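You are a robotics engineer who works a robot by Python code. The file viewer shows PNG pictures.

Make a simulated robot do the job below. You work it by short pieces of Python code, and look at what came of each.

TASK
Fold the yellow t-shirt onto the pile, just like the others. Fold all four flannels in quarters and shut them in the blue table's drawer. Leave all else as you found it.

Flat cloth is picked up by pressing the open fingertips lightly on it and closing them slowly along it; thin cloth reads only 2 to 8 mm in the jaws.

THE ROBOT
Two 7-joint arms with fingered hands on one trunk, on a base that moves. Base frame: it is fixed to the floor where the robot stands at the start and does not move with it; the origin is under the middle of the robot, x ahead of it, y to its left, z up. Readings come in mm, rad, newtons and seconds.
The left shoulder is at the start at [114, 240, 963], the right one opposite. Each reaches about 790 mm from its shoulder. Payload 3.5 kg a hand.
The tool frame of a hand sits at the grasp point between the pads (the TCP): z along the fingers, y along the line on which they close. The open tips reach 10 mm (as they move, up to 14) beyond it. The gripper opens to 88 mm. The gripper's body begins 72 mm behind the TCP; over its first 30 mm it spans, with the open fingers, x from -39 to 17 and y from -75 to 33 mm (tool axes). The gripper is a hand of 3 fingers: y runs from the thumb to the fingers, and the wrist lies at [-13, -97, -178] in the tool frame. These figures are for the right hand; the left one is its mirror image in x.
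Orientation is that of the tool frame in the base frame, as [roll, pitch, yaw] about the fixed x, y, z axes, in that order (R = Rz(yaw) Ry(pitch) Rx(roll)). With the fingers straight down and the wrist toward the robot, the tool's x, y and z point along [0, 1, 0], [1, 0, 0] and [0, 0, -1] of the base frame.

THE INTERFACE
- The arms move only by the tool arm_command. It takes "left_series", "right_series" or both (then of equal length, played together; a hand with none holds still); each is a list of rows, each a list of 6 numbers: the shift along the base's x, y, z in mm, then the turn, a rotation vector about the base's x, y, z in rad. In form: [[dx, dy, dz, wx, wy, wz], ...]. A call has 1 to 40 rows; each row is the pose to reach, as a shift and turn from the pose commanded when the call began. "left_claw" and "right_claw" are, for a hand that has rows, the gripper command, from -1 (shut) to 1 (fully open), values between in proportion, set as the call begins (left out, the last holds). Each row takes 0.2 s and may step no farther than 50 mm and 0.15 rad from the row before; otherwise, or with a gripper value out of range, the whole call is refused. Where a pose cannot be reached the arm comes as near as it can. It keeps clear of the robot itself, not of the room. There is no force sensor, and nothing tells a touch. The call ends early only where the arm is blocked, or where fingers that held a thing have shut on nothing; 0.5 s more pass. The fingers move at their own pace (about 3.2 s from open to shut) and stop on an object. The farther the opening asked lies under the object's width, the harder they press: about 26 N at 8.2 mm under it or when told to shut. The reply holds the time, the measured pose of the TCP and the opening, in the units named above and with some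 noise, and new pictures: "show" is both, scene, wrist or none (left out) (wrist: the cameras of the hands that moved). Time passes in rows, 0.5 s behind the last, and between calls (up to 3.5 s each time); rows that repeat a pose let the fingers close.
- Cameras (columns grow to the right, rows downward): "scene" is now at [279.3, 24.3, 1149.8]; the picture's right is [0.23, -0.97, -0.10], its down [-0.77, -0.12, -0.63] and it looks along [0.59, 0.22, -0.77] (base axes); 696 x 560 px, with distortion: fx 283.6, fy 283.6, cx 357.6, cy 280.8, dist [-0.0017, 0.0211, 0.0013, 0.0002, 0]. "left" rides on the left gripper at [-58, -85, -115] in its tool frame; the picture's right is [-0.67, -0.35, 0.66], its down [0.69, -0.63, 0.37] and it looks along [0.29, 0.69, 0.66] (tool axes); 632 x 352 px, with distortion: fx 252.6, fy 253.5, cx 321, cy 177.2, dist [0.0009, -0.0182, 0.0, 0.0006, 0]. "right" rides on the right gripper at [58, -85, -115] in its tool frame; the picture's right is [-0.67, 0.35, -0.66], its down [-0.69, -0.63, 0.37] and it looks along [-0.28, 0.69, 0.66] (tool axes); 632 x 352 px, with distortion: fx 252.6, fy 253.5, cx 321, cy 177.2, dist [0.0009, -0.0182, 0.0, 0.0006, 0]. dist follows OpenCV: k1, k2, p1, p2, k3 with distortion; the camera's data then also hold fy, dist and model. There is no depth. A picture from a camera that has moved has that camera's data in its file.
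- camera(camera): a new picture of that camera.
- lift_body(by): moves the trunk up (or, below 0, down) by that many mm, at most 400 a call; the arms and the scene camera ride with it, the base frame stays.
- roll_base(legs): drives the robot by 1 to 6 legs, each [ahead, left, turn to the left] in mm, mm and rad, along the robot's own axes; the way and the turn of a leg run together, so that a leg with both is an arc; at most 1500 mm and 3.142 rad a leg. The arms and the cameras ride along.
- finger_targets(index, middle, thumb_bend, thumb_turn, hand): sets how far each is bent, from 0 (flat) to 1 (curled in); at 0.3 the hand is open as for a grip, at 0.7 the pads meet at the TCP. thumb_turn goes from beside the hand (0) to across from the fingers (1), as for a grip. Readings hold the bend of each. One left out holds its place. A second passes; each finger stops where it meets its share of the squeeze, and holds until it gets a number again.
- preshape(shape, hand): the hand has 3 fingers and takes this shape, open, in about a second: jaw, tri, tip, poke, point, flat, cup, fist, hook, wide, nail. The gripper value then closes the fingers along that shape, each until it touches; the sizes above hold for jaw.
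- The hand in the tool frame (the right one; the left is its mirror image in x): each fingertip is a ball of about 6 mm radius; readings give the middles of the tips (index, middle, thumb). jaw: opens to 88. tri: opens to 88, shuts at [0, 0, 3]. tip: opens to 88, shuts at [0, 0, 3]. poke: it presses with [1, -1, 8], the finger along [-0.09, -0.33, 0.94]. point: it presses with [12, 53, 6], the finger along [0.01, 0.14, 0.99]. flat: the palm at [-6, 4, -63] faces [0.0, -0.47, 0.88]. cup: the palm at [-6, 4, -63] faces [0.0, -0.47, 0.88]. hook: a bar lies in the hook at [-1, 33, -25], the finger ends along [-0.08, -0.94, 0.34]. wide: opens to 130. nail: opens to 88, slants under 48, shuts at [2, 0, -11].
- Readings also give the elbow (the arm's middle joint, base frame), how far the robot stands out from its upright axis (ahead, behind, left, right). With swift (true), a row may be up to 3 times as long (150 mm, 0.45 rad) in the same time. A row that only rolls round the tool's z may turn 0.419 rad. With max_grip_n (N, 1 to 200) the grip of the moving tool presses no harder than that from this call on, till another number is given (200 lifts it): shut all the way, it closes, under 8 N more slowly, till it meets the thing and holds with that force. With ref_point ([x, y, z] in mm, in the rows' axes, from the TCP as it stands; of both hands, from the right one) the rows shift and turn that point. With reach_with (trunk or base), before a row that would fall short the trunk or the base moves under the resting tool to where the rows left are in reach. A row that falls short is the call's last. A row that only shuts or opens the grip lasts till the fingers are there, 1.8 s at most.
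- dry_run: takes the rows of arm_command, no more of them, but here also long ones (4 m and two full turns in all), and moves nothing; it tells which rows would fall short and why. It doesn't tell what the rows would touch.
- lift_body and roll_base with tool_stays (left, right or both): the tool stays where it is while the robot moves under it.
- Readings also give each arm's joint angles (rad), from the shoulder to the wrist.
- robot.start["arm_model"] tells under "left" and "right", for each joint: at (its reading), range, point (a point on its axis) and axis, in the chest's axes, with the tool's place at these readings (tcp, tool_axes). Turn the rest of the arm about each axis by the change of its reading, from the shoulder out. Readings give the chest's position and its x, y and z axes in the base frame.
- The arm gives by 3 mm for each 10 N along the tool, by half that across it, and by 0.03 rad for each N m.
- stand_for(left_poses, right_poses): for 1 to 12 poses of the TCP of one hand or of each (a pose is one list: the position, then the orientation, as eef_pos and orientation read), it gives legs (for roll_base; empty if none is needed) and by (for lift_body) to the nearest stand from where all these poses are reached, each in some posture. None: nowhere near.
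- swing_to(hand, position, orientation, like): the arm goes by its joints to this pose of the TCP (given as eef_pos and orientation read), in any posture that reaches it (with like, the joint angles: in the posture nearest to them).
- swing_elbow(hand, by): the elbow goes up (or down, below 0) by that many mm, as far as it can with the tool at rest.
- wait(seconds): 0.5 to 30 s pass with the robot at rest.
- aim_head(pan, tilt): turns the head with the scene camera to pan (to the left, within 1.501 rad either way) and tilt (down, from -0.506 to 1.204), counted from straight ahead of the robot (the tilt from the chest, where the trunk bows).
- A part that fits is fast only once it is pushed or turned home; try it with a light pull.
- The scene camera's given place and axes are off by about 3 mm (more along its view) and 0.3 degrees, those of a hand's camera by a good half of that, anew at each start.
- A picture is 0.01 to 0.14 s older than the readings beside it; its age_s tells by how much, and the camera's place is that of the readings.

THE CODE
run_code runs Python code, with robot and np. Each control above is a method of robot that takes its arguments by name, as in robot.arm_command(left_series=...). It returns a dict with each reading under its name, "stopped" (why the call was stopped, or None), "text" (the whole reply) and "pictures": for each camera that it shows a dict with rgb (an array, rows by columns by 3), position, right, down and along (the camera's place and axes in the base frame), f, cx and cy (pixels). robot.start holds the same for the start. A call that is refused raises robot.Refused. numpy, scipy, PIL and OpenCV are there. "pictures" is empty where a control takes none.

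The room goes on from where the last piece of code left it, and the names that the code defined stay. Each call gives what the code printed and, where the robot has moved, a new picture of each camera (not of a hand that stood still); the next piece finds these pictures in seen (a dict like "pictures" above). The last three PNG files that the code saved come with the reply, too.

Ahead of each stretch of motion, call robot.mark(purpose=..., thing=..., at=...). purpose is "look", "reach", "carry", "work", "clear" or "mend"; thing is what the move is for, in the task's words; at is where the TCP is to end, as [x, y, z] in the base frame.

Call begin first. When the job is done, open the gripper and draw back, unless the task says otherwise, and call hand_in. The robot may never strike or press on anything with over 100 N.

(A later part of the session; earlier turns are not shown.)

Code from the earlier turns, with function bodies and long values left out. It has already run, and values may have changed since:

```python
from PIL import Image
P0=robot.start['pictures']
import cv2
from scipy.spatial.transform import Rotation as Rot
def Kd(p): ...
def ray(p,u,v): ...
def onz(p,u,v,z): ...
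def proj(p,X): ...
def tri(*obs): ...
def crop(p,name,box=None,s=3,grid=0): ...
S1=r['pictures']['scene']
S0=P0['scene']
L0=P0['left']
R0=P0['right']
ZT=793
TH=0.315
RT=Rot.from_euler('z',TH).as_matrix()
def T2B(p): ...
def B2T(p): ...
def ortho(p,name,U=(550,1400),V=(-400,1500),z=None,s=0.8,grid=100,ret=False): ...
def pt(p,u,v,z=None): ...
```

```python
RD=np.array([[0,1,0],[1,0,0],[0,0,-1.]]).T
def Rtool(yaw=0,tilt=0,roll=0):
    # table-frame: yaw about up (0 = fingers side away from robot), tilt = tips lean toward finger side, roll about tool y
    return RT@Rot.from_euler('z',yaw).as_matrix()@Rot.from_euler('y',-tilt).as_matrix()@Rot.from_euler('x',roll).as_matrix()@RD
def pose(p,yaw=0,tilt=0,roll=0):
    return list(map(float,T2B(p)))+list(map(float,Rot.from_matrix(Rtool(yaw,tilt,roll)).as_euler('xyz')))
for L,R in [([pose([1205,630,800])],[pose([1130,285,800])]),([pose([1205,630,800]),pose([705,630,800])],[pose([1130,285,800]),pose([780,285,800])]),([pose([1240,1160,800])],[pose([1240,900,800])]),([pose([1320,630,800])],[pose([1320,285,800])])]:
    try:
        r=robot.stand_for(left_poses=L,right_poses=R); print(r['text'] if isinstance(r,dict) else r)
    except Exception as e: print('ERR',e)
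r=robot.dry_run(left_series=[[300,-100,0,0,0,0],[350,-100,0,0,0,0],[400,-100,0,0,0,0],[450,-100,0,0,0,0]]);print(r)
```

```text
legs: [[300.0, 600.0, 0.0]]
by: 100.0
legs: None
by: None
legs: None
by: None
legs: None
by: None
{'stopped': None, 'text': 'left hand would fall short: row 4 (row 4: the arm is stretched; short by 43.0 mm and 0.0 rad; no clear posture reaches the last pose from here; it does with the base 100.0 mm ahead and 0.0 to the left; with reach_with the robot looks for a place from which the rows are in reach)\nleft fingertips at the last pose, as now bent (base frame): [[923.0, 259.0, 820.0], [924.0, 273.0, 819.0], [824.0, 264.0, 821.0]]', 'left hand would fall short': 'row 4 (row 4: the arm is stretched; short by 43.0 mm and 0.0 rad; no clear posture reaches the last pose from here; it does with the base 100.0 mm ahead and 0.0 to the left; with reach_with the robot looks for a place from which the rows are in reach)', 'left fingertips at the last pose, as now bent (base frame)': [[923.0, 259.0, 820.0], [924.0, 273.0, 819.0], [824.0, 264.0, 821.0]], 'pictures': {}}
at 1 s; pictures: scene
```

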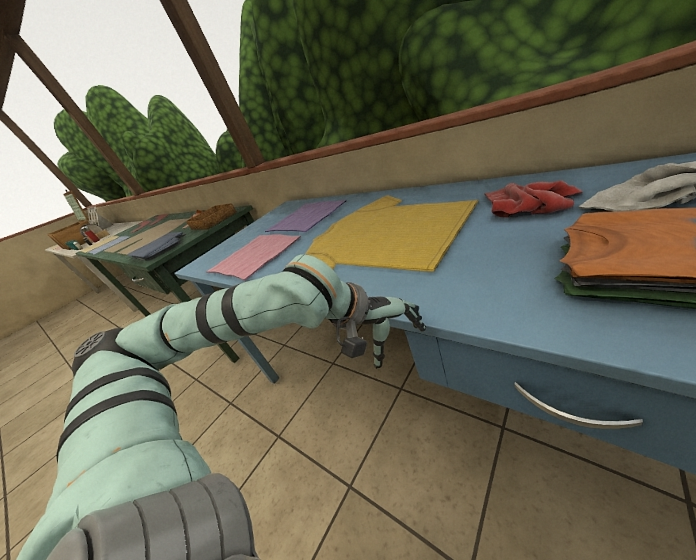

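```python
ST={'r':robot.start}
def upd(r,quiet=False):
    ST['r']=r
    if not quiet: rep(r)
    return r
def ytr(R):
    M=RT.T@R@RD.T
    a=Rot.from_matrix(M).as_euler('ZYX'); return np.array([a[0],-a[1],a[2]])
def cur(h):
    r=ST['r']; return B2T(r[h+'_eef_pos']),Rot.from_euler('xyz',r[h+'_orientation']).as_matrix()
def base():
    x,y,a=ST['r']['robot x, y, heading']; p=B2T([x,y,0]); return np.array([p[0],p[1],a-TH])
def rep(r):
    print('t',r['t'],'STOP:',r['stopped'],'| base',base(),'chest',B2T(r['chest position']).round(0),'bow %.2f'%np.arcsin(-r['chest axes'][0][2]))
    for h in('left','right'):
        p,R=cur(h); print('  ',h,p.round(1),ytr(R).round(2),'op',r[h+'_opening'],'q',np.round(r[h+'_joint angles'],2),'el',B2T(r[h+'_elbow']).round(0))
def leg_to(U,V,a=0,frm=None):
    b=base() if frm is None else frm; d=np.array([U,V])-b[:2]; da=a-b[2]
    m=b[2]+da/2; c,s=np.cos(m),np.sin(m); k=1 if abs(da)<1e-4 else (da/2)/np.sin(da/2)
    return [float(k*(c*d[0]+s*d[1])),float(k*(-s*d[0]+c*d[1])),float(da)]
def mark(p,t,at): robot.mark(purpose=p,thing=t,at=[round(float(x),1) for x in T2B(at)])
mark('reach','yellow t-shirt',[730,850,970])
r=upd(robot.lift_body(by=170)); print(r['stands out'],r['trunk travel left (down, up)'])
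if cur('left')[0][2]>900 and cur('right')[0][2]>920:
    r=upd(robot.roll_base(legs=[leg_to(280,480,0)]))
    r=upd(robot.aim_head(pan=0,tilt=0.8)); S2=r['pictures']['scene']; print(B2T(S2['position']),S2['along'])
    crop(S2,'a.png',s=2,grid=40); ortho(S2,'b.png')
```

```text
t 4.1 STOP: None | base [ 2.928  1.886 -0.313] chest [  10.   -2. 1163.] bow 0.13
   left [518.8 215.3 988.6] [-0.32 -0.    0.  ] op 87.5 q [-0.28  2.04  0.2   2.21  1.42 -0.79  1.23] el [ 253.  454. 1285.]
   right [ 441.1 -190.8 1054. ] [-0.31 -0.   -0.  ] op 87.8 q [ 2.06  0.88 -1.65  2.03 -2.32  1.49 -1.88] el [ 205. -413. 1314.]
[540.0, 230.0, 590.0, 390.0] [-239.0, 216.0]
t 7.9 STOP: None | base [276.781 475.968  -0.004] chest [ 287.  476. 1163.] bow 0.13
   left [703.4 838.9 989.8] [-0. -0.  0.] op 87.5 q [-0.28  2.03  0.2   2.21  1.42 -0.8   1.23] el [ 377.  985. 1284.]
   right [ 754.7  429.4 1055.6] [0. 0. 0.] op 87.8 q [ 2.06  0.88 -1.65  2.04 -2.32  1.49 -1.88] el [ 599.  144. 1315.]
t 9.5 STOP: None | base [276.75  475.873  -0.004] chest [ 287.  476. 1163.] bow 0.13
   left [703.5 838.8 989.8] [-0. -0.  0.] op 87.5 q [-0.28  2.03  0.2   2.21  1.42 -0.8   1.23] el [ 377.  985. 1284.]
   right [ 754.7  429.3 1055.6] [0. 0. 0.] op 87.8 q [ 2.06  0.88 -1.65  2.03 -2.32  1.49 -1.88] el [ 599.  144. 1315.]
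[ 413.935  475.66  1361.3  ] [ 0.571  0.185 -0.8  ]
at 10 s; pictures: scene, right, left, a.png, b.png
```

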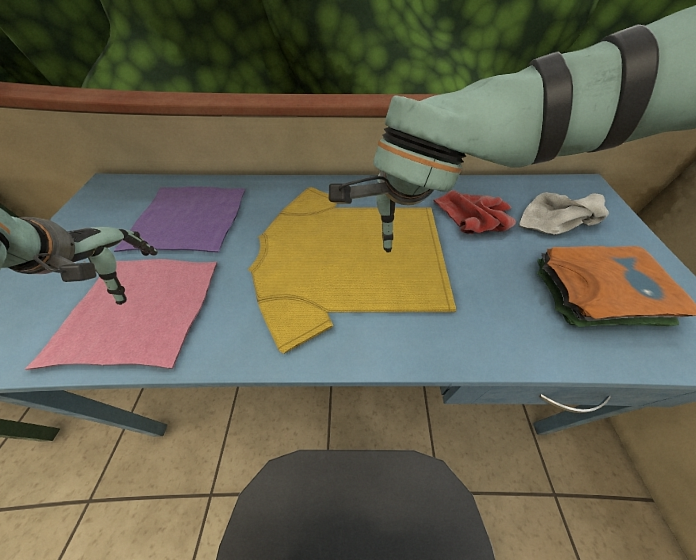

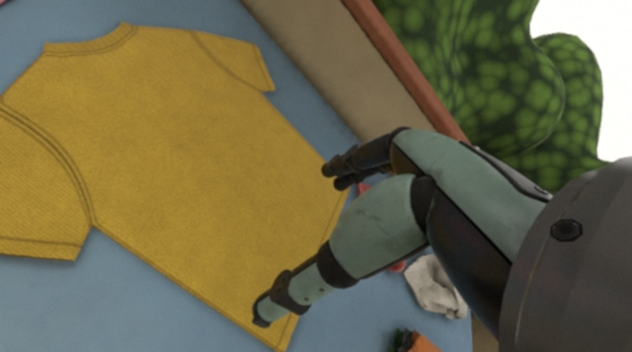

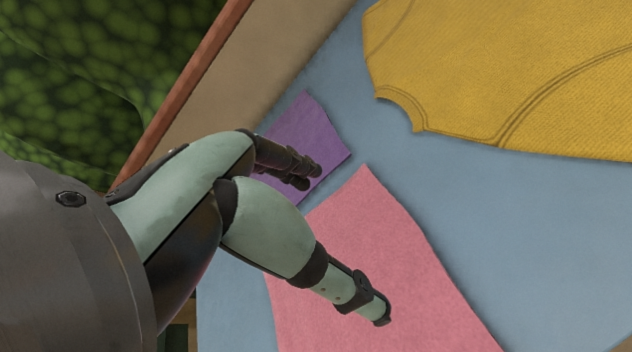

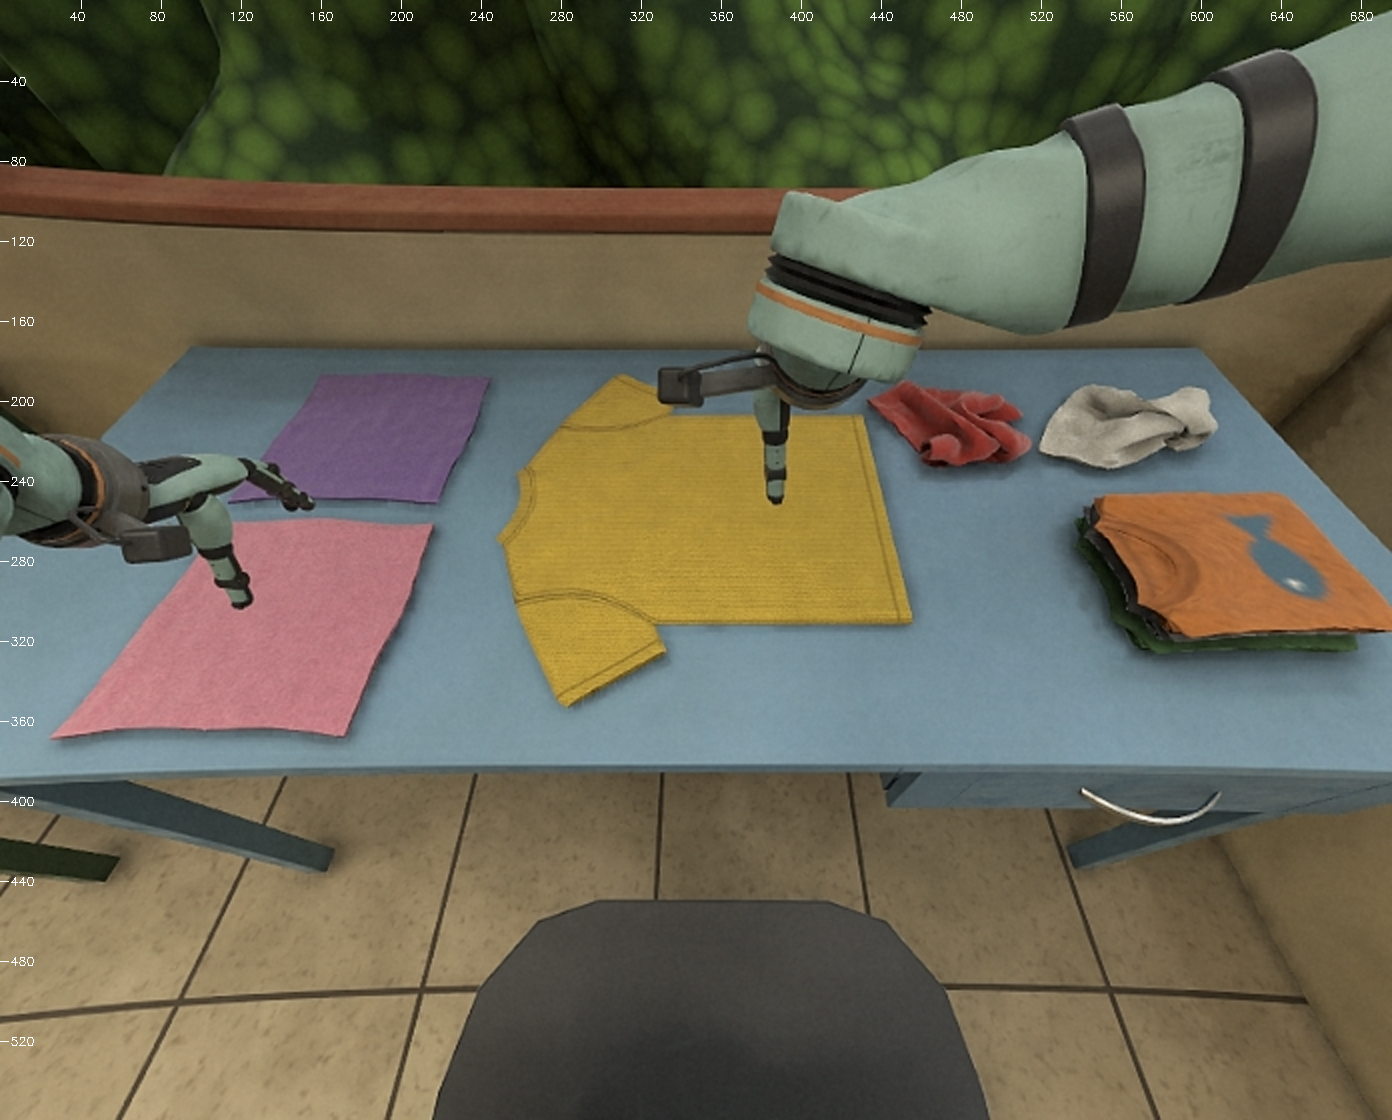

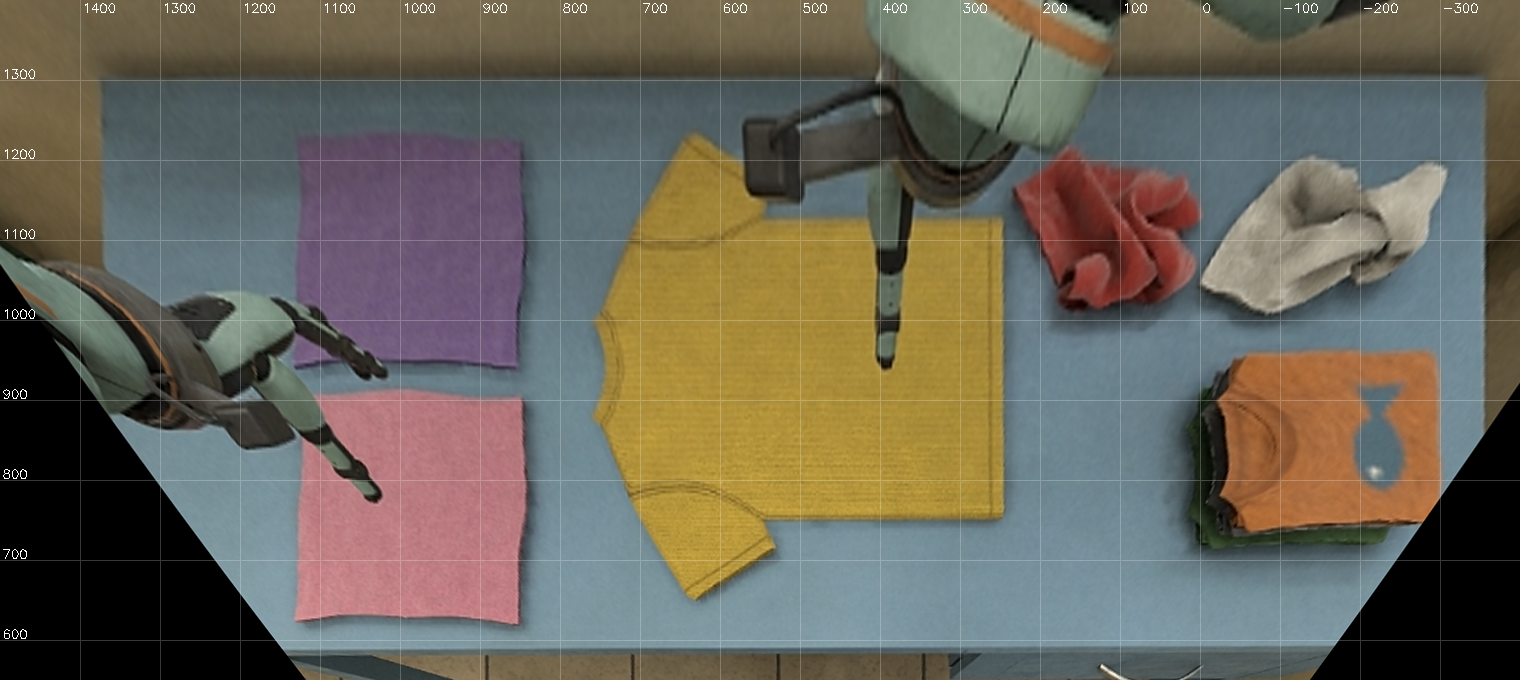

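```python
L2=seen['left'];R2=seen['right'];S2=seen['scene']
def T3(*o):
    X,e=tri(*o); return B2T(X).round(1),e
print('hem near',T3((S2,455.3,310),(R2,285,352)),T3((S2,455.3,310),(S0,202,225.5)))
print('hem far',T3((S2,431.3,207.3),(S0,234.8,141.3)))
print('armpit near',T3((S2,327.5,312),(R2,91.5,226)),T3((S2,327.5,312),(S0,54,244.5)))
print('neck near',T3((S2,249,269),(R2,44,43),(L2,414,132)))
print('neck far',T3((S2,258.5,234.5),(R2,123,22),(L2,375,97)))
print('pink c',T3((S2,216.5,261.5),(L2,365,163)),T3((S2,216.5,261.5),(S1,300,236)))
print('purple c',T3((S2,219.5,251),(L2,352,154)))
print('table BR',T3((S2,600.5,174),(S0,431,92)))
print('table BL',T3((S2,95,173),(S1,286,200.5)))
print('orange neck near',T3((S2,569,302),(S0,308,192.5)))
print('orange neck far',T3((S2,546.5,263.5),(S0,308.5,163.5)))
print('orange sh near',T3((S2,591,318.5),(S0,320.5,203.5)))
print('orange sh far',T3((S2,551,247.5),(S0,318.5,148.5)))
print('fish eye',T3((S2,647,292),(S0,393,171.5)))
print('green',T3((S2,573,326),(S0,320,221)))
crop(S2,'a.png',(420,170,696,340),s=5,grid=20)
crop(L2,'b.png',(280,0,632,250),s=3,grid=20)
```

```text
hem near (array([742.2, 256.6, 816.7]), [0.9, 0.9]) (array([749.6, 252.1, 804.1]), [0.5, 0.5])
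hem far (array([1105.5,  252.4,  811.3]), [1.1, 1.1])
armpit near (array([735.3, 541.3, 817.7]), [0.5, 0.5]) (array([742.1, 543.1, 806.5]), [0.1, 0.1])
neck near (array([863.4, 749.9, 805.2]), [4.0, 0.8, 3.4])
neck far (array([979.5, 747.8, 807.3]), [7.7, 2.4, 5.3])
pink c (array([879.1, 830.9, 815.1]), [4.3, 4.3]) (array([884.6, 834. , 813.6]), [1.2, 1.2])
purple c (array([925.7, 841.2, 802.9]), [4.9, 4.9])
table BR (array([1281.7, -341. ,  806.7]), [1.0, 1.0])
table BL (array([1275.7, 1344.7,  812.3]), [2.4, 2.4])
orange neck near (array([744.4,  23.7, 849.6]), [1.9, 1.9])
orange neck far (array([853. ,  26.6, 848.9]), [2.4, 2.4])
orange sh near (array([703.7,  -0.7, 850.7]), [1.5, 1.5])
orange sh far (array([896.1,   3.6, 857.8]), [2.0, 2.0])
fish eye (array([ 765.1, -140.1,  857.8]), [1.6, 1.6])
green (array([708. ,   8.4, 809.6]), [1.2, 1.2])
at 10 s; pictures: a.png, b.png
```

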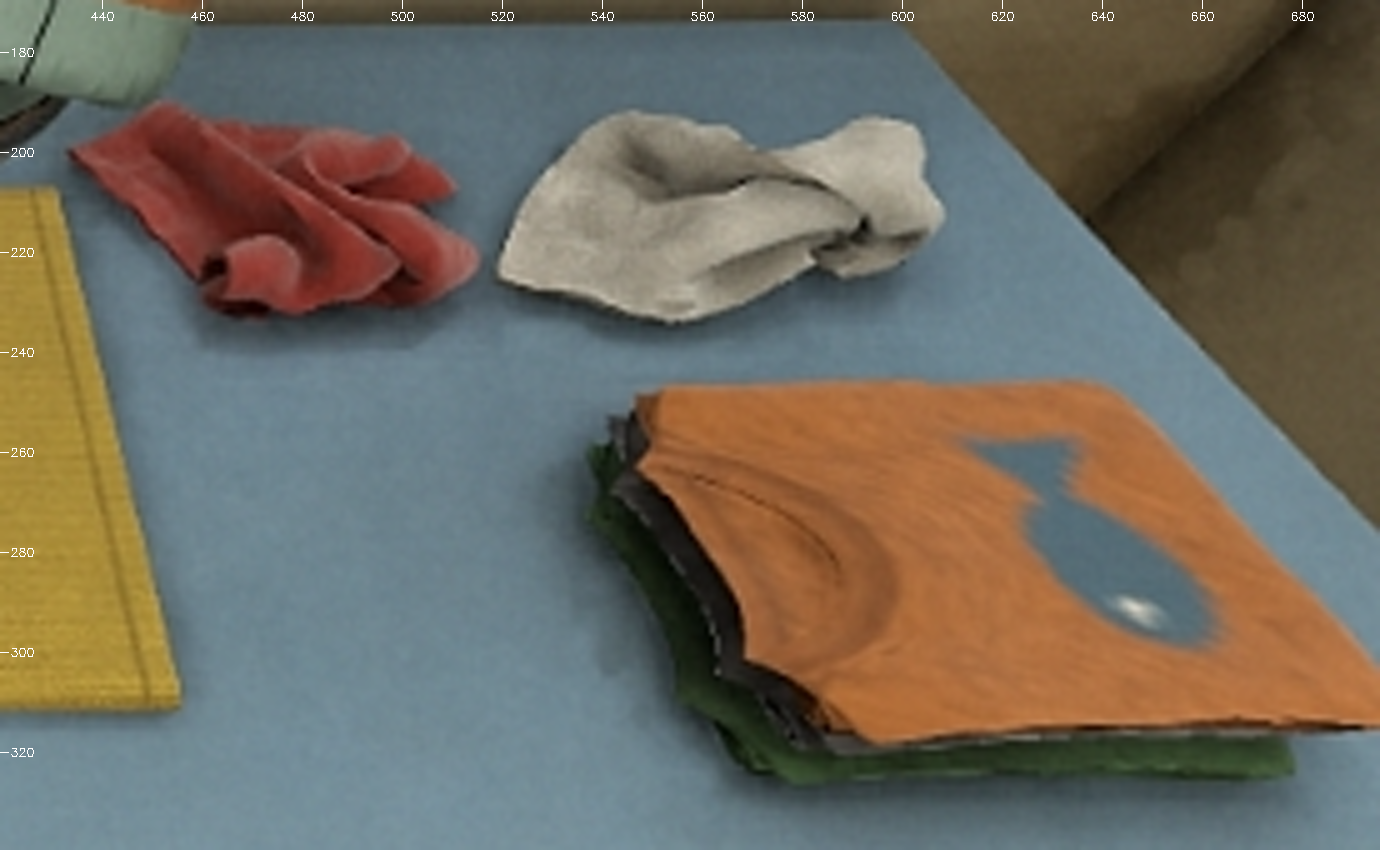

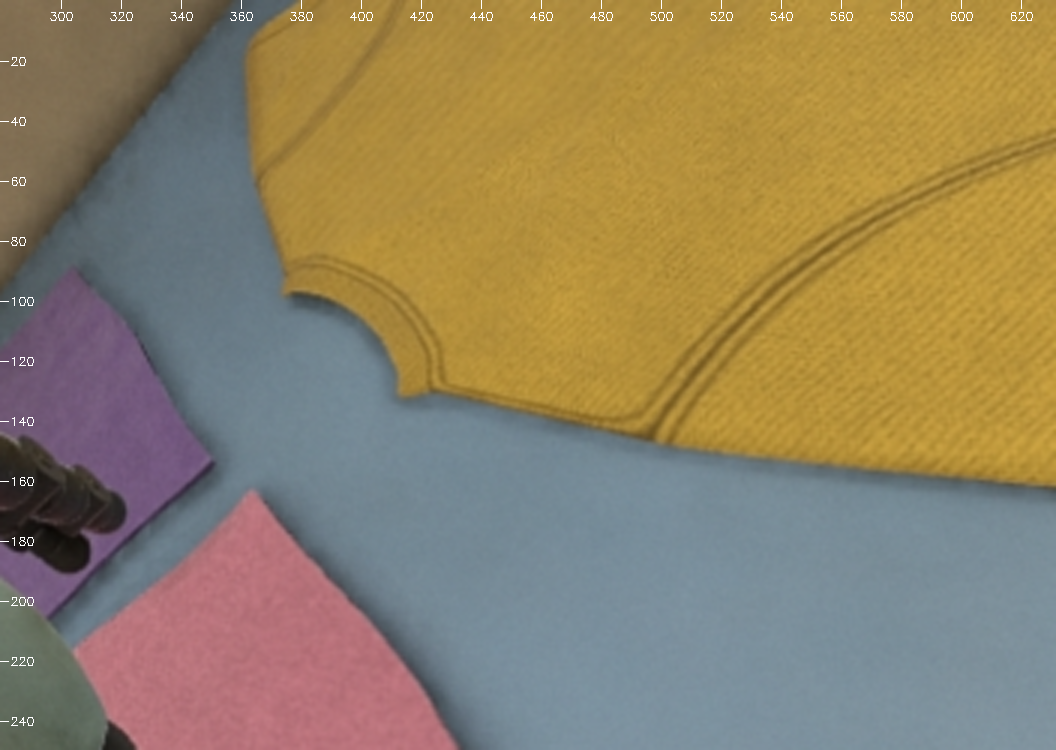

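```python
PICS={'S0':S0,'S1':S1,'S2':S2,'L0':L0,'R0':R0,'L2':L2,'R2':R2}
RD2=ST['r']
def tips(r,h):
    R=Rot.from_euler('xyz',r[h+'_orientation']).as_matrix(); return np.array(r[h+'_eef_pos'])+np.array(r[h+'_fingertips'])@R.T
def patches(items,name,w=10,s=8,nc=8):
    tiles=[]
    for lab,p,u,v in items:
        n=(2*w)*s
        M=np.array([[1/s,0,u-w+0.5/s],[0,1/s,v-w+0.5/s]])
        t=cv2.warpAffine(p['rgb'],M,(n,n),flags=cv2.INTER_CUBIC|cv2.WARP_INVERSE_MAP)
        cv2.circle(t,(n//2,n//2),2,(255,0,0),-1); cv2.putText(t,lab,(2,12),0,.42,(255,255,255),1); t[-1]=0;t[:,-1]=0; tiles.append(t)
    while len(tiles)%nc: tiles.append(np.zeros_like(tiles[0]))
    Image.fromarray(np.vstack([np.hstack(tiles[i:i+nc]) for i in range(0,len(tiles),nc)])).save(name)
OBS={'hemN':[('S2',455.3,310),('S0',202,225.5),('S1',434,270)],
'hemF':[('S2',431.3,207.3),('S0',234.8,141.3),('L0',187,109.5),('S1',477.5,200)],
'pitN':[('S2',327.5,312),('R2',91.5,226),('S0',54,244.5)],
'neckN':[('S2',249,269),('R2',44,43),('L2',412.5,131.5)],
'neckF':[('S2',258.5,234.5),('R2',123,22),('L2',373.5,97.5)],
'slN2':[('S2',333,324.5),('R2',75,260),('S0',50.5,254.5)],
'slF1':[('S2',310,187),('R2',257,45),('S0',117,140),('L2',361.5,14),('S1',387,195)],
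'slF2':[('R2',275,91),('S0',143.5,147),('S1',402,200)],
'pink':[('S2',216.5,261.5),('L2',364,162),('S1',300,236)],
'purp':[('S2',219.5,251),('L2',351,153.5),('S1',305,231)],
'purpF':[('S2',245,188.5),('L2',304,88),('S1',346,200),('S0',44.5,149)],
'pinkN':[('S2',25.5,369),('S1',206.5,271)],
'BR':[('S2',600,173.5),('S0',431,92)],'BL':[('S2',95,173),('S1',286,200.5)],
'hL':[('S0',303.5,307),('L0',439,101),('S1',515.5,383),('R0',27,39),('S2',541,395)],
'hR':[('S0',379,297.5),('R0',170,119),('S1',642,421.5),('S2',609,396.5)],
'dBL':[('S0',255.5,335.5),('L0',408,217),('S1',447,386)]}
it=[(k+' '+c,PICS[c],u,v) for k in OBS for c,u,v in OBS[k]]
patches(it,'a.png')
it=[]
for c,rr in(('S0',robot.start),('S1',robot.start),('S2',RD2)):
    for h in('left','right'):
        for i,uv in enumerate(proj(PICS[c],tips(rr,h))):
            if 0<uv[0]<696: it.append((c+h+str(i),PICS[c],uv[0],uv[1])); print(c,h,i,uv)
for c,h in(('L2','left'),('R2','right')):
    for i,uv in enumerate(proj(PICS[c],tips(RD2,h))): it.append((c+str(i),PICS[c],uv[0],uv[1])); print(c,i,uv)
patches(it,'b.png',w=14,s=6)
```

```text
S0 left 0 [201.082 291.143]
S0 left 1 [193.518 290.25 ]
S0 left 2 [155.849 347.195]
S0 right 0 [480.288 268.122]
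S0 right 1 [491.96 269.57]
S0 right 2 [487.173 343.348]
S1 left 0 [423.556 329.683]
S1 left 1 [417.283 326.562]
S1 left 2 [379.902 365.102]
S2 left 0 [154.673 254.346]
S2 left 1 [146.448 254.688]
S2 left 2 [122.505 301.007]
S2 right 0 [382.318 205.746]
S2 right 1 [390.037 206.012]
S2 right 2 [388.555 248.274]
L2 0 [312.696 168.439]
L2 1 [300.595 182.746]
L2 2 [371.799 302.971]
R2 0 [330.46 170.93]
R2 1 [341.369 183.141]
R2 2 [268.22  307.303]
at 10 s; pictures: a.png, b.png
```

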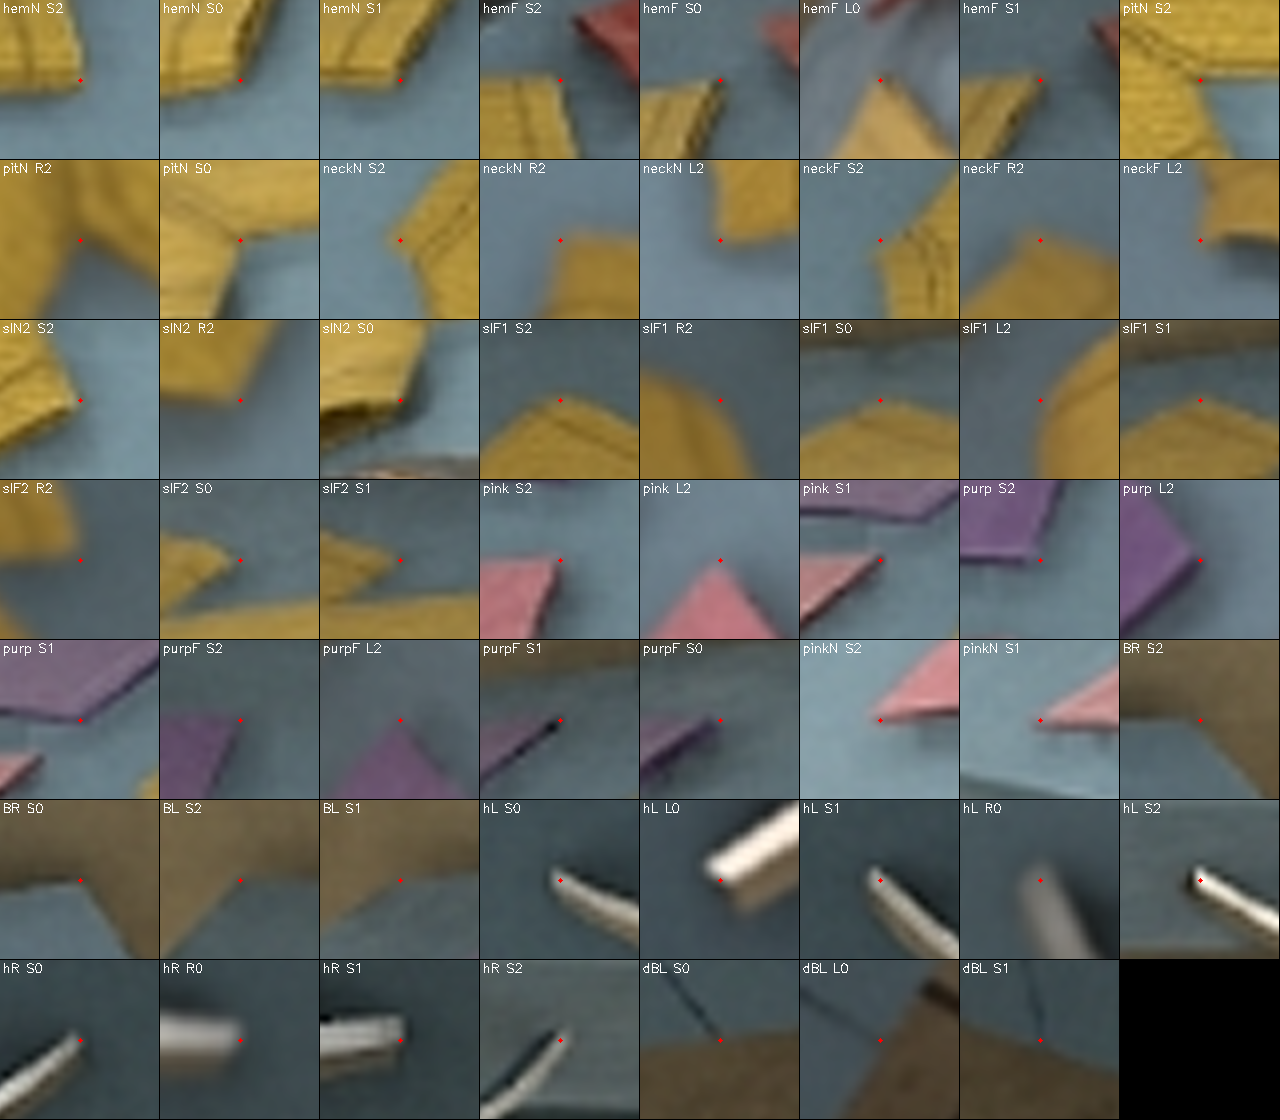

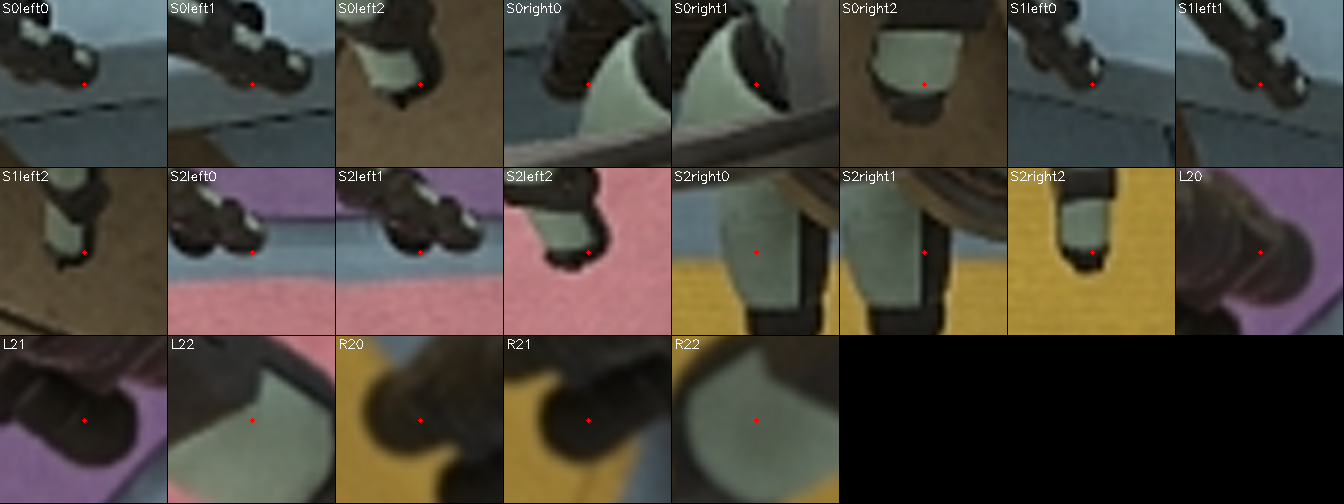

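```python
from scipy.optimize import least_squares
CAL={'S':np.zeros(6),'L':np.zeros(6),'R':np.zeros(6)}
def corr(p,c):
    c=CAL[c] if isinstance(c,str) else c
    A=np.array([p['right'],p['down'],p['along']]).T
    B=A@Rot.from_rotvec(c[3:]).as_matrix(); q=dict(p)
    q['position']=np.array(p['position'])+A@c[:3]; q['right'],q['down'],q['along']=B.T; return q
KN=[('S0',tips(robot.start,'left')[0],199.7,288.4),('S0',tips(robot.start,'left')[2],153.2,346),('S0',tips(robot.start,'right')[2],485.3,342.5),('S1',tips(robot.start,'left')[0],421.3,327.3),
('S2',tips(RD2,'left')[0],153.8,251.2),('S2',tips(RD2,'left')[1],145,251.8),('S2',tips(RD2,'left')[2],120,299.5),('S2',tips(RD2,'right')[2],387.5,247),
('L2',tips(RD2,'left')[0],314.5,170),('L2',tips(RD2,'left')[1],302.7,183.7),('R2',tips(RD2,'right')[0],328,169.7),('R2',tips(RD2,'right')[1],340.3,183)]
names=list(OBS)
X0=np.array([tri(*[(PICS[c],u,v) for c,u,v in OBS[k]])[0] for k in names])
def res(x):
    cal={'S':x[0:6],'L':x[6:12],'R':x[12:18]}; X=x[18:].reshape(-1,3)
    P={k:corr(p,cal[k[0]]) for k,p in PICS.items()}; o=[]
    for k,Xk in zip(names,X):
        for c,u,v in OBS[k]: o+=list((proj(P[c],Xk)[0]-[u,v])/0.6)
    for c,Xk,u,v in KN: o+=list((proj(P[c],Xk)[0]-[u,v])/1.2)
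    o+=list(x[0:3]/3)+list(x[3:6]/0.005)+list(x[6:9]/1.8)+list(x[9:12]/0.003)+list(x[12:15]/1.8)+list(x[15:18]/0.003)
    return np.array(o)
s=least_squares(res,np.r_[np.zeros(18),X0.ravel()],x_scale='jac',loss='soft_l1')
print(s.x[:18].reshape(3,6),np.sqrt(np.mean(s.fun**2)))
for k,Xk in zip(names,s.x[18:].reshape(-1,3)): print(k,B2T(Xk).round(1))
CAL={'S':s.x[0:6],'L':s.x[6:12],'R':s.x[12:18]}
```

```text
[[ 1.827 -0.285  0.276 -0.006  0.001 -0.003]
 [-1.47  -0.773 -0.689  0.001  0.001  0.   ]
 [ 0.887  0.699  1.479  0.001  0.001 -0.001]] 0.6085662753224989
hemN [746.9 249.6 801.7]
hemF [1101.9  251.4  805.9]
pitN [739.2 541.3 802.8]
neckN [865.2 750.6 802.1]
neckF [982.2 748.8 801.9]
slN2 [705.6 525.7 805.2]
slF1 [1206.1  628.6  805.7]
slF2 [1142.2  526.8  804.7]
pink [882.7 831.7 809.3]
purp [921.7 840.1 804.8]
purpF [1194.6  834.3  804.6]
pinkN [ 613.6 1108.4  806.9]
BR [1283.  -342.5  801.1]
BL [1277.6 1351.8  799. ]
hL [591.   60.2 694.8]
hR [592.8 -89.1 693.2]
dBL [588.8 188.2 614.5]
at 10 s; pictures: none, as the robot has not moved
```

```python
ZT=803
def SC(p=None): return corr(seen['scene'] if p is None else p,'S')
S2c=corr(S2,'S');S0c=corr(S0,'S')
ortho(S2c,'a.png',U=(560,1300),V=(180,850),s=1.5,grid=50)
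for nm,a,b in [('neck near',(569,302),(308,192.5)),('neck far',(546.5,263.5),(308.5,163.5)),('sh near',(593,318.5),(320.5,203.5)),('sh far',(552,247.5),(318.5,148.5)),('eye',(647,292),(393,171.5)),('fold far',(641,247),(417,137)),('green',(577,326),(320,221)),('greenR',(678,324),(432,206))]:
    print(nm,T3((S2c,*a),(S0c,*b)))
print(pt(S0c,438,184,853))
print('edge',pt(S2c,100,386,800),pt(S2c,350,382.5,800),pt(S2c,600,383,800))
for U in (1000,1050,1100,1150,1200,1250,1300,1400):
    r=robot.stand_for(left_poses=[pose([U,620,806])],right_poses=[pose([U,300,806])]); print(U,r['text'].replace('\n',' '))
```

```text
neck near (array([741.8,  21.7, 847.8]), [1.0, 1.0])
neck far (array([850.4,  24.9, 846.3]), [1.4, 1.4])
sh near (array([699. ,  -3.4, 851.7]), [0.3, 0.3])
sh far (array([891.6,   1.6, 856.4]), [0.4, 0.4])
eye (array([ 762.7, -141.6,  856.3]), [0.5, 0.5])
fold far (array([ 900.3, -215.7,  848.9]), [0.5, 0.5])
green (array([700.4,   4.7, 813.9]), [1.5, 1.5])
greenR (array([ 712.1, -209.1,  807.5]), [1.7, 1.7])
[ 710.518 -213.598  853.   ]
edge [579.59  962.513 800.   ] [583.885 487.188 800.   ] [587.424   5.172 800.   ]
1000 legs: [[75.0, 0.0, 0.0]] by: -200.0
1050 legs: [[150.0, 0.0, 0.0]] by: -100.0
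1100 legs: [[225.0, 0.0, 0.0]] by: -100.0
1150 legs: [[225.0, 0.0, 0.0]] by: -100.0
1200 legs: [[225.0, 0.0, 0.0]] by: -100.0
1250 legs: None by: None
1300 legs: None by: None
1400 legs: None by: None
at 10 s; pictures: scene, a.png
```

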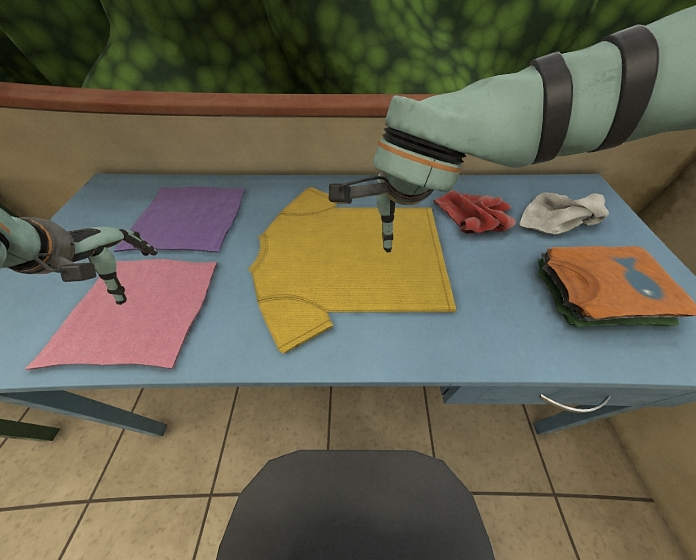

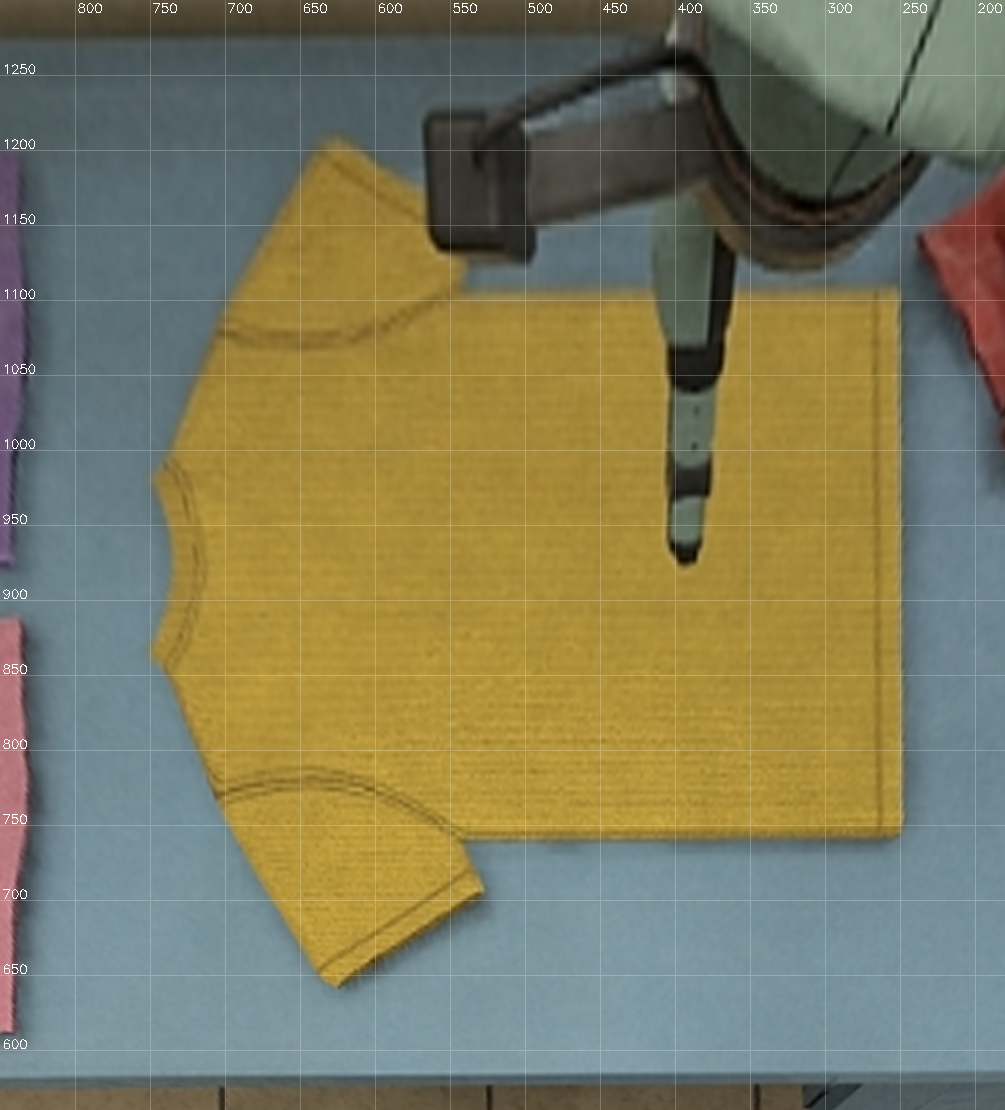

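```python
for U,t in ((1100,-.3),(1100,-.5),(1150,-.3),(1150,-.5),(1180,-.5),(1220,0),(1235,0),(1250,.3)):
    r=robot.stand_for(left_poses=[pose([U,650,810],0,t)],right_poses=[pose([U,300,810],0,t)]); print(U,t,r['text'].replace('\n',' '))
AM=robot.start['arm_model']
def fk(h,q,full=False):
    m=AM[h]; R=np.eye(3); t=np.zeros(3); ax=[];ps=[]
    for i in range(7):
        a=np.array(m['axis'][i]); a=a/np.linalg.norm(a); p=np.array(m['point'][i])
        ax.append(R@a); ps.append(R@p+t)
        Ri=cv2.Rodrigues(a*(q[i]-m['at'][i]))[0]; t=R@(p-Ri@p)+t; R=R@Ri
    P=R@np.array(m['tcp'])+t; Q=R@np.array(m['tool_axes']).T
    return (P,Q,np.array(ax),np.array(ps)) if full else (P,Q)
def chest():
    r=ST['r']; return B2T(r['chest position']),RT.T@np.array(r['chest axes']).T
for h in('left','right'):
    P,Q=fk(h,ST['r'][h+'_joint angles']); c,C=chest(); print(c+C@P,cur(h)[0],ytr(RT@C@Q))
```

```text
1100 -0.3 legs: [[225.0, 0.0, 0.0]] by: -100.0
1100 -0.5 legs: [[225.0, 0.0, 0.0]] by: -100.0
1150 -0.3 legs: [[225.0, 0.0, 0.0]] by: -100.0
1150 -0.5 legs: None by: None
1180 -0.5 legs: None by: None
1220 0 legs: [[225.0, 0.0, 0.0]] by: -100.0
1235 0 legs: [[225.0, 0.0, 0.0]] by: -100.0
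1250 0.3 legs: [[225.0, 0.0, 0.0]] by: -100.0
[699.46  837.618 992.054] [703.494 838.819 989.8  ] [-0.004  0.003  0.002]
[ 751.08   428.514 1058.052] [ 754.738  429.293 1055.6  ] [-0.001  0.005  0.003]
at 10 s; pictures: scene
```

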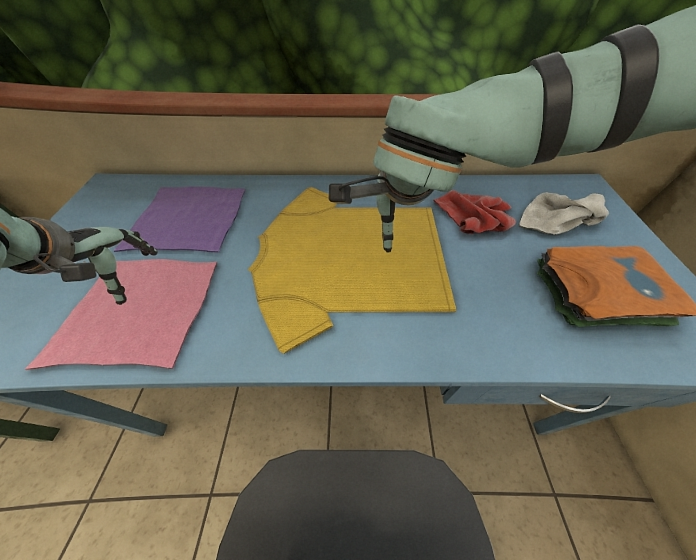

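```python
from scipy.interpolate import PchipInterpolator
from scipy.spatial.transform import RotationSpline, Slerp
CMD={}
def sync():
    for h in('left','right'): CMD[h]=cur(h)
def cl(mm): return float(np.clip(2*mm/88-1,-1,1))
def RW(axis,a): return Rot.from_rotvec(T2B(np.array(axis,float)/np.linalg.norm(axis))*a).as_matrix()
def spline(h,wps,n,ease=True):
    P=np.array([CMD[h][0]]+[w[0] for w in wps],float); Rs=[CMD[h][1]]
    for w in wps: Rs.append(Rs[-1] if w[1] is None else w[1])
    RR=Rot.from_matrix(np.array(Rs))
    d=np.maximum(np.linalg.norm(np.diff(P,axis=0),axis=1),(RR[1:]*RR[:-1].inv()).magnitude()*330)+1e-3
    s=np.r_[0,np.cumsum(d)]
    if n is None: return s[-1]
    w=np.ones(n)
    if ease and n>=5: w[0]=.6;w[-1]=.4;w[-2]=.75
    t=np.minimum(np.cumsum(w)/w.sum()*s[-1],s[-1])
    return list(zip(PchipInterpolator(s,P)(t),Slerp(s,RR)(t).as_matrix()))
def rows(h,seq):
    p0,R0=CMD[h]
    return [list(map(float,T2B(np.array(p)-p0)))+list(map(float,Rot.from_matrix(R@R0.T).as_rotvec())) for p,R in seq]
def play(L=None,R=None,lo=None,ro=None,dry=False,quiet=False,**kw):
    n=len(L or R); r=None
    if dry:
        st=int(np.ceil(n/39)); a={}
        for h,sq in(('left',L),('right',R)):
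            if sq: a[h+'_series']=rows(h,sq[::-1][::st][::-1])
        r=robot.dry_run(**a); print('\n'.join(l for l in r['text'].split('\n') if 'fingertips' not in l)); return r
    k=int(np.ceil(n/40)); m=int(np.ceil(n/k))
    for i in range(0,n,m):
        a=dict(kw)
        for h,sq,o in(('left',L,lo),('right',R,ro)):
            if sq:
                a[h+'_series']=rows(h,sq[i:i+m])
                if o is not None and i==0: a[h+'_claw']=cl(o)
        r=upd(robot.arm_command(**a),True)
        for h,sq in(('left',L),('right',R)):
            if sq: CMD[h]=(np.array(sq[i:i+m][-1][0],float),sq[i:i+m][-1][1])
        err={h:(cur(h)[0]-CMD[h][0]).round(1) for h,sq in(('left',L),('right',R)) if sq}
        if r['stopped'] or max(np.linalg.norm(e) for e in err.values())>15:
            print(r['text']); rep(r); print('ERR',err); sync(); raise RuntimeError('stopped')
    if not quiet: rep(r); print('   err',err)
    return r
def go(L=None,R=None,v=40,nmin=1,**kw):
    n=max(nmin,int(np.ceil(max(spline(h,w,None) for h,w in(('left',L),('right',R)) if w)/v)))
    if n>=5: n+=1
    return play(spline('left',L,n) if L else None,spline('right',R,n) if R else None,**kw)
def HC(h): return corr(seen[h],h[0].upper())
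def tp(h): return B2T(tips(ST['r'],h)).round(1)
sync()
RL=Rtool(-0.23); RR_=Rtool(0.85)
go([([674,620,812],RL),([826,620,920],RW([0,1,0],.3)@RL),([950,620,825],RW([0,1,0],.5)@RL)],[([764,274,812],RR_),([826,280,860],RW([0,1,0],.3)@RR_),([880,280,825],RW([0,1,0],.5)@RR_)],dry=True)
mark('reach','yellow t-shirt',[674,620,812])
go([([678,650,890],RL),([674,620,840],RL)],[([762,290,900],RR_),([764,274,840],RR_)],lo=34,ro=34)
print(ST['r']['left_fingertips'],ST['r']['right_fingertips'],ST['r']['left_bend'])
```

```text
left hand would fall short: row 4, 5, 6, 7, 8, 9, 10, 11, 12, 13, 14, 15, 16, 17 (row 4: joint 1, 2 at its end (1 is at the shoulder); short by 31.0 mm and 0.017 rad; the last pose is in reach with the trunk moved by -150.0 mm; with reach_with the robot looks for a place from which the rows are in reach)
right hand would fall short: row 17 (row 17: the arm is stretched; short by 4.0 mm and 0.017 rad; the last pose is in reach with the trunk moved by -100.0 mm; with reach_with the robot looks for a place from which the rows are in reach)
t: 12.1
left_eef_pos: [439.3, 841.0, 904.9]
left_orientation: [-3.14, -0.002, 1.677]
left_opening: 33.8
left_shape: jaw
left_bend: [0.55, 0.55, 0.55, 1.0]
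left_fingertips: [[-4.4, 22.5, 3.4], [9.4, 23.3, 2.5], [0.0, -23.5, 3.0]]
left_joint angles: [-1.152, 2.555, 0.92, 2.313, 0.836, -0.937, 2.07]
left_elbow: [215.0, 1016.0, 1277.0]
left hand out of reach, approached as far as the arm can: row 7 (row 7: joint 1, 2 at its end (1 is at the shoulder); short by 11.0 mm and 0.017 rad)
right_eef_pos: [632.2, 517.0, 916.5]
right_orientation: [3.142, 0.0, 2.663]
right_opening: 34.6
right_shape: jaw
right_bend: [0.55, 0.55, 0.53, 1.0]
right_fingertips: [[5.1, 21.8, 2.3], [-8.6, 23.3, 2.9], [0.0, -22.5, 1.5]]
right_joint angles: [1.655, 1.288, -1.808, 2.019, -2.03, 0.546, -2.773]
right_elbow: [511.0, 185.0, 1231.0]
left joints allow a turn about the tool's z of: [0.698, 0.0]
right joints allow a turn about the tool's z of: [6.283, 0.0]
trunk travel left (down, up): [-239.0, 215.0]
robot x, y, heading: [115.7, 538.2, 0.311]
stands out: [530.0, 260.0, 500.0, 530.0]
chest position: [126.5, 539.8, 1162.1]
chest axes: [[0.9433, 0.307, -0.1267], [-0.3094, 0.9509, 0.0001], [0.1205, 0.0391, 0.9919]]
head pan, tilt: [0.0, 0.801]
t 12.1 STOP: None | base [276.75  475.873  -0.004] chest [ 288.  474. 1162.] bow 0.13
   left [678.2 663.5 904.9] [-0.21 -0.    0.  ] op 33.8 q [-1.15  2.56  0.92  2.31  0.84 -0.94  2.07] el [ 519.  899. 1277.]
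   right [761.3 295.7 916.5] [ 0.78 -0.    0.  ] op 34.6 q [ 1.66  1.29 -1.81  2.02 -2.03  0.55 -2.77] el [ 543.   18. 1231.]
ERR {'left': array([ 4.2, 43.5, 64.9]), 'right': array([-2.7, 21.7, 76.5])}
Traceback (most recent call last):
  File "code14", line 54, in <module>
    go([([678,650,890],RL),([674,620,840],RL)],[([762,290,900],RR_),([764,274,840],RR_)],lo=34,ro=34)
    ~~^^^^^^^^^^^^^^^^^^^^^^^^^^^^^^^^^^^^^^^^^^^^^^^^^^^^^^^^^^^^^^^^^^^^^^^^^^^^^^^^^^^^^^^^^^^^^^^
  File "code14", line 47, in go
    return play(spline('left',L,n) if L else None,spline('right',R,n) if R else None,**kw)
  File "code14", line 41, in play
    print(r['text']); rep(r); print('ERR',err); sync(); raise RuntimeError('stopped')
                                                        ^^^^^^^^^^^^^^^^^^^^^^^^^^^^^
RuntimeError: stopped
at 12 s; pictures: scene, right, left
```

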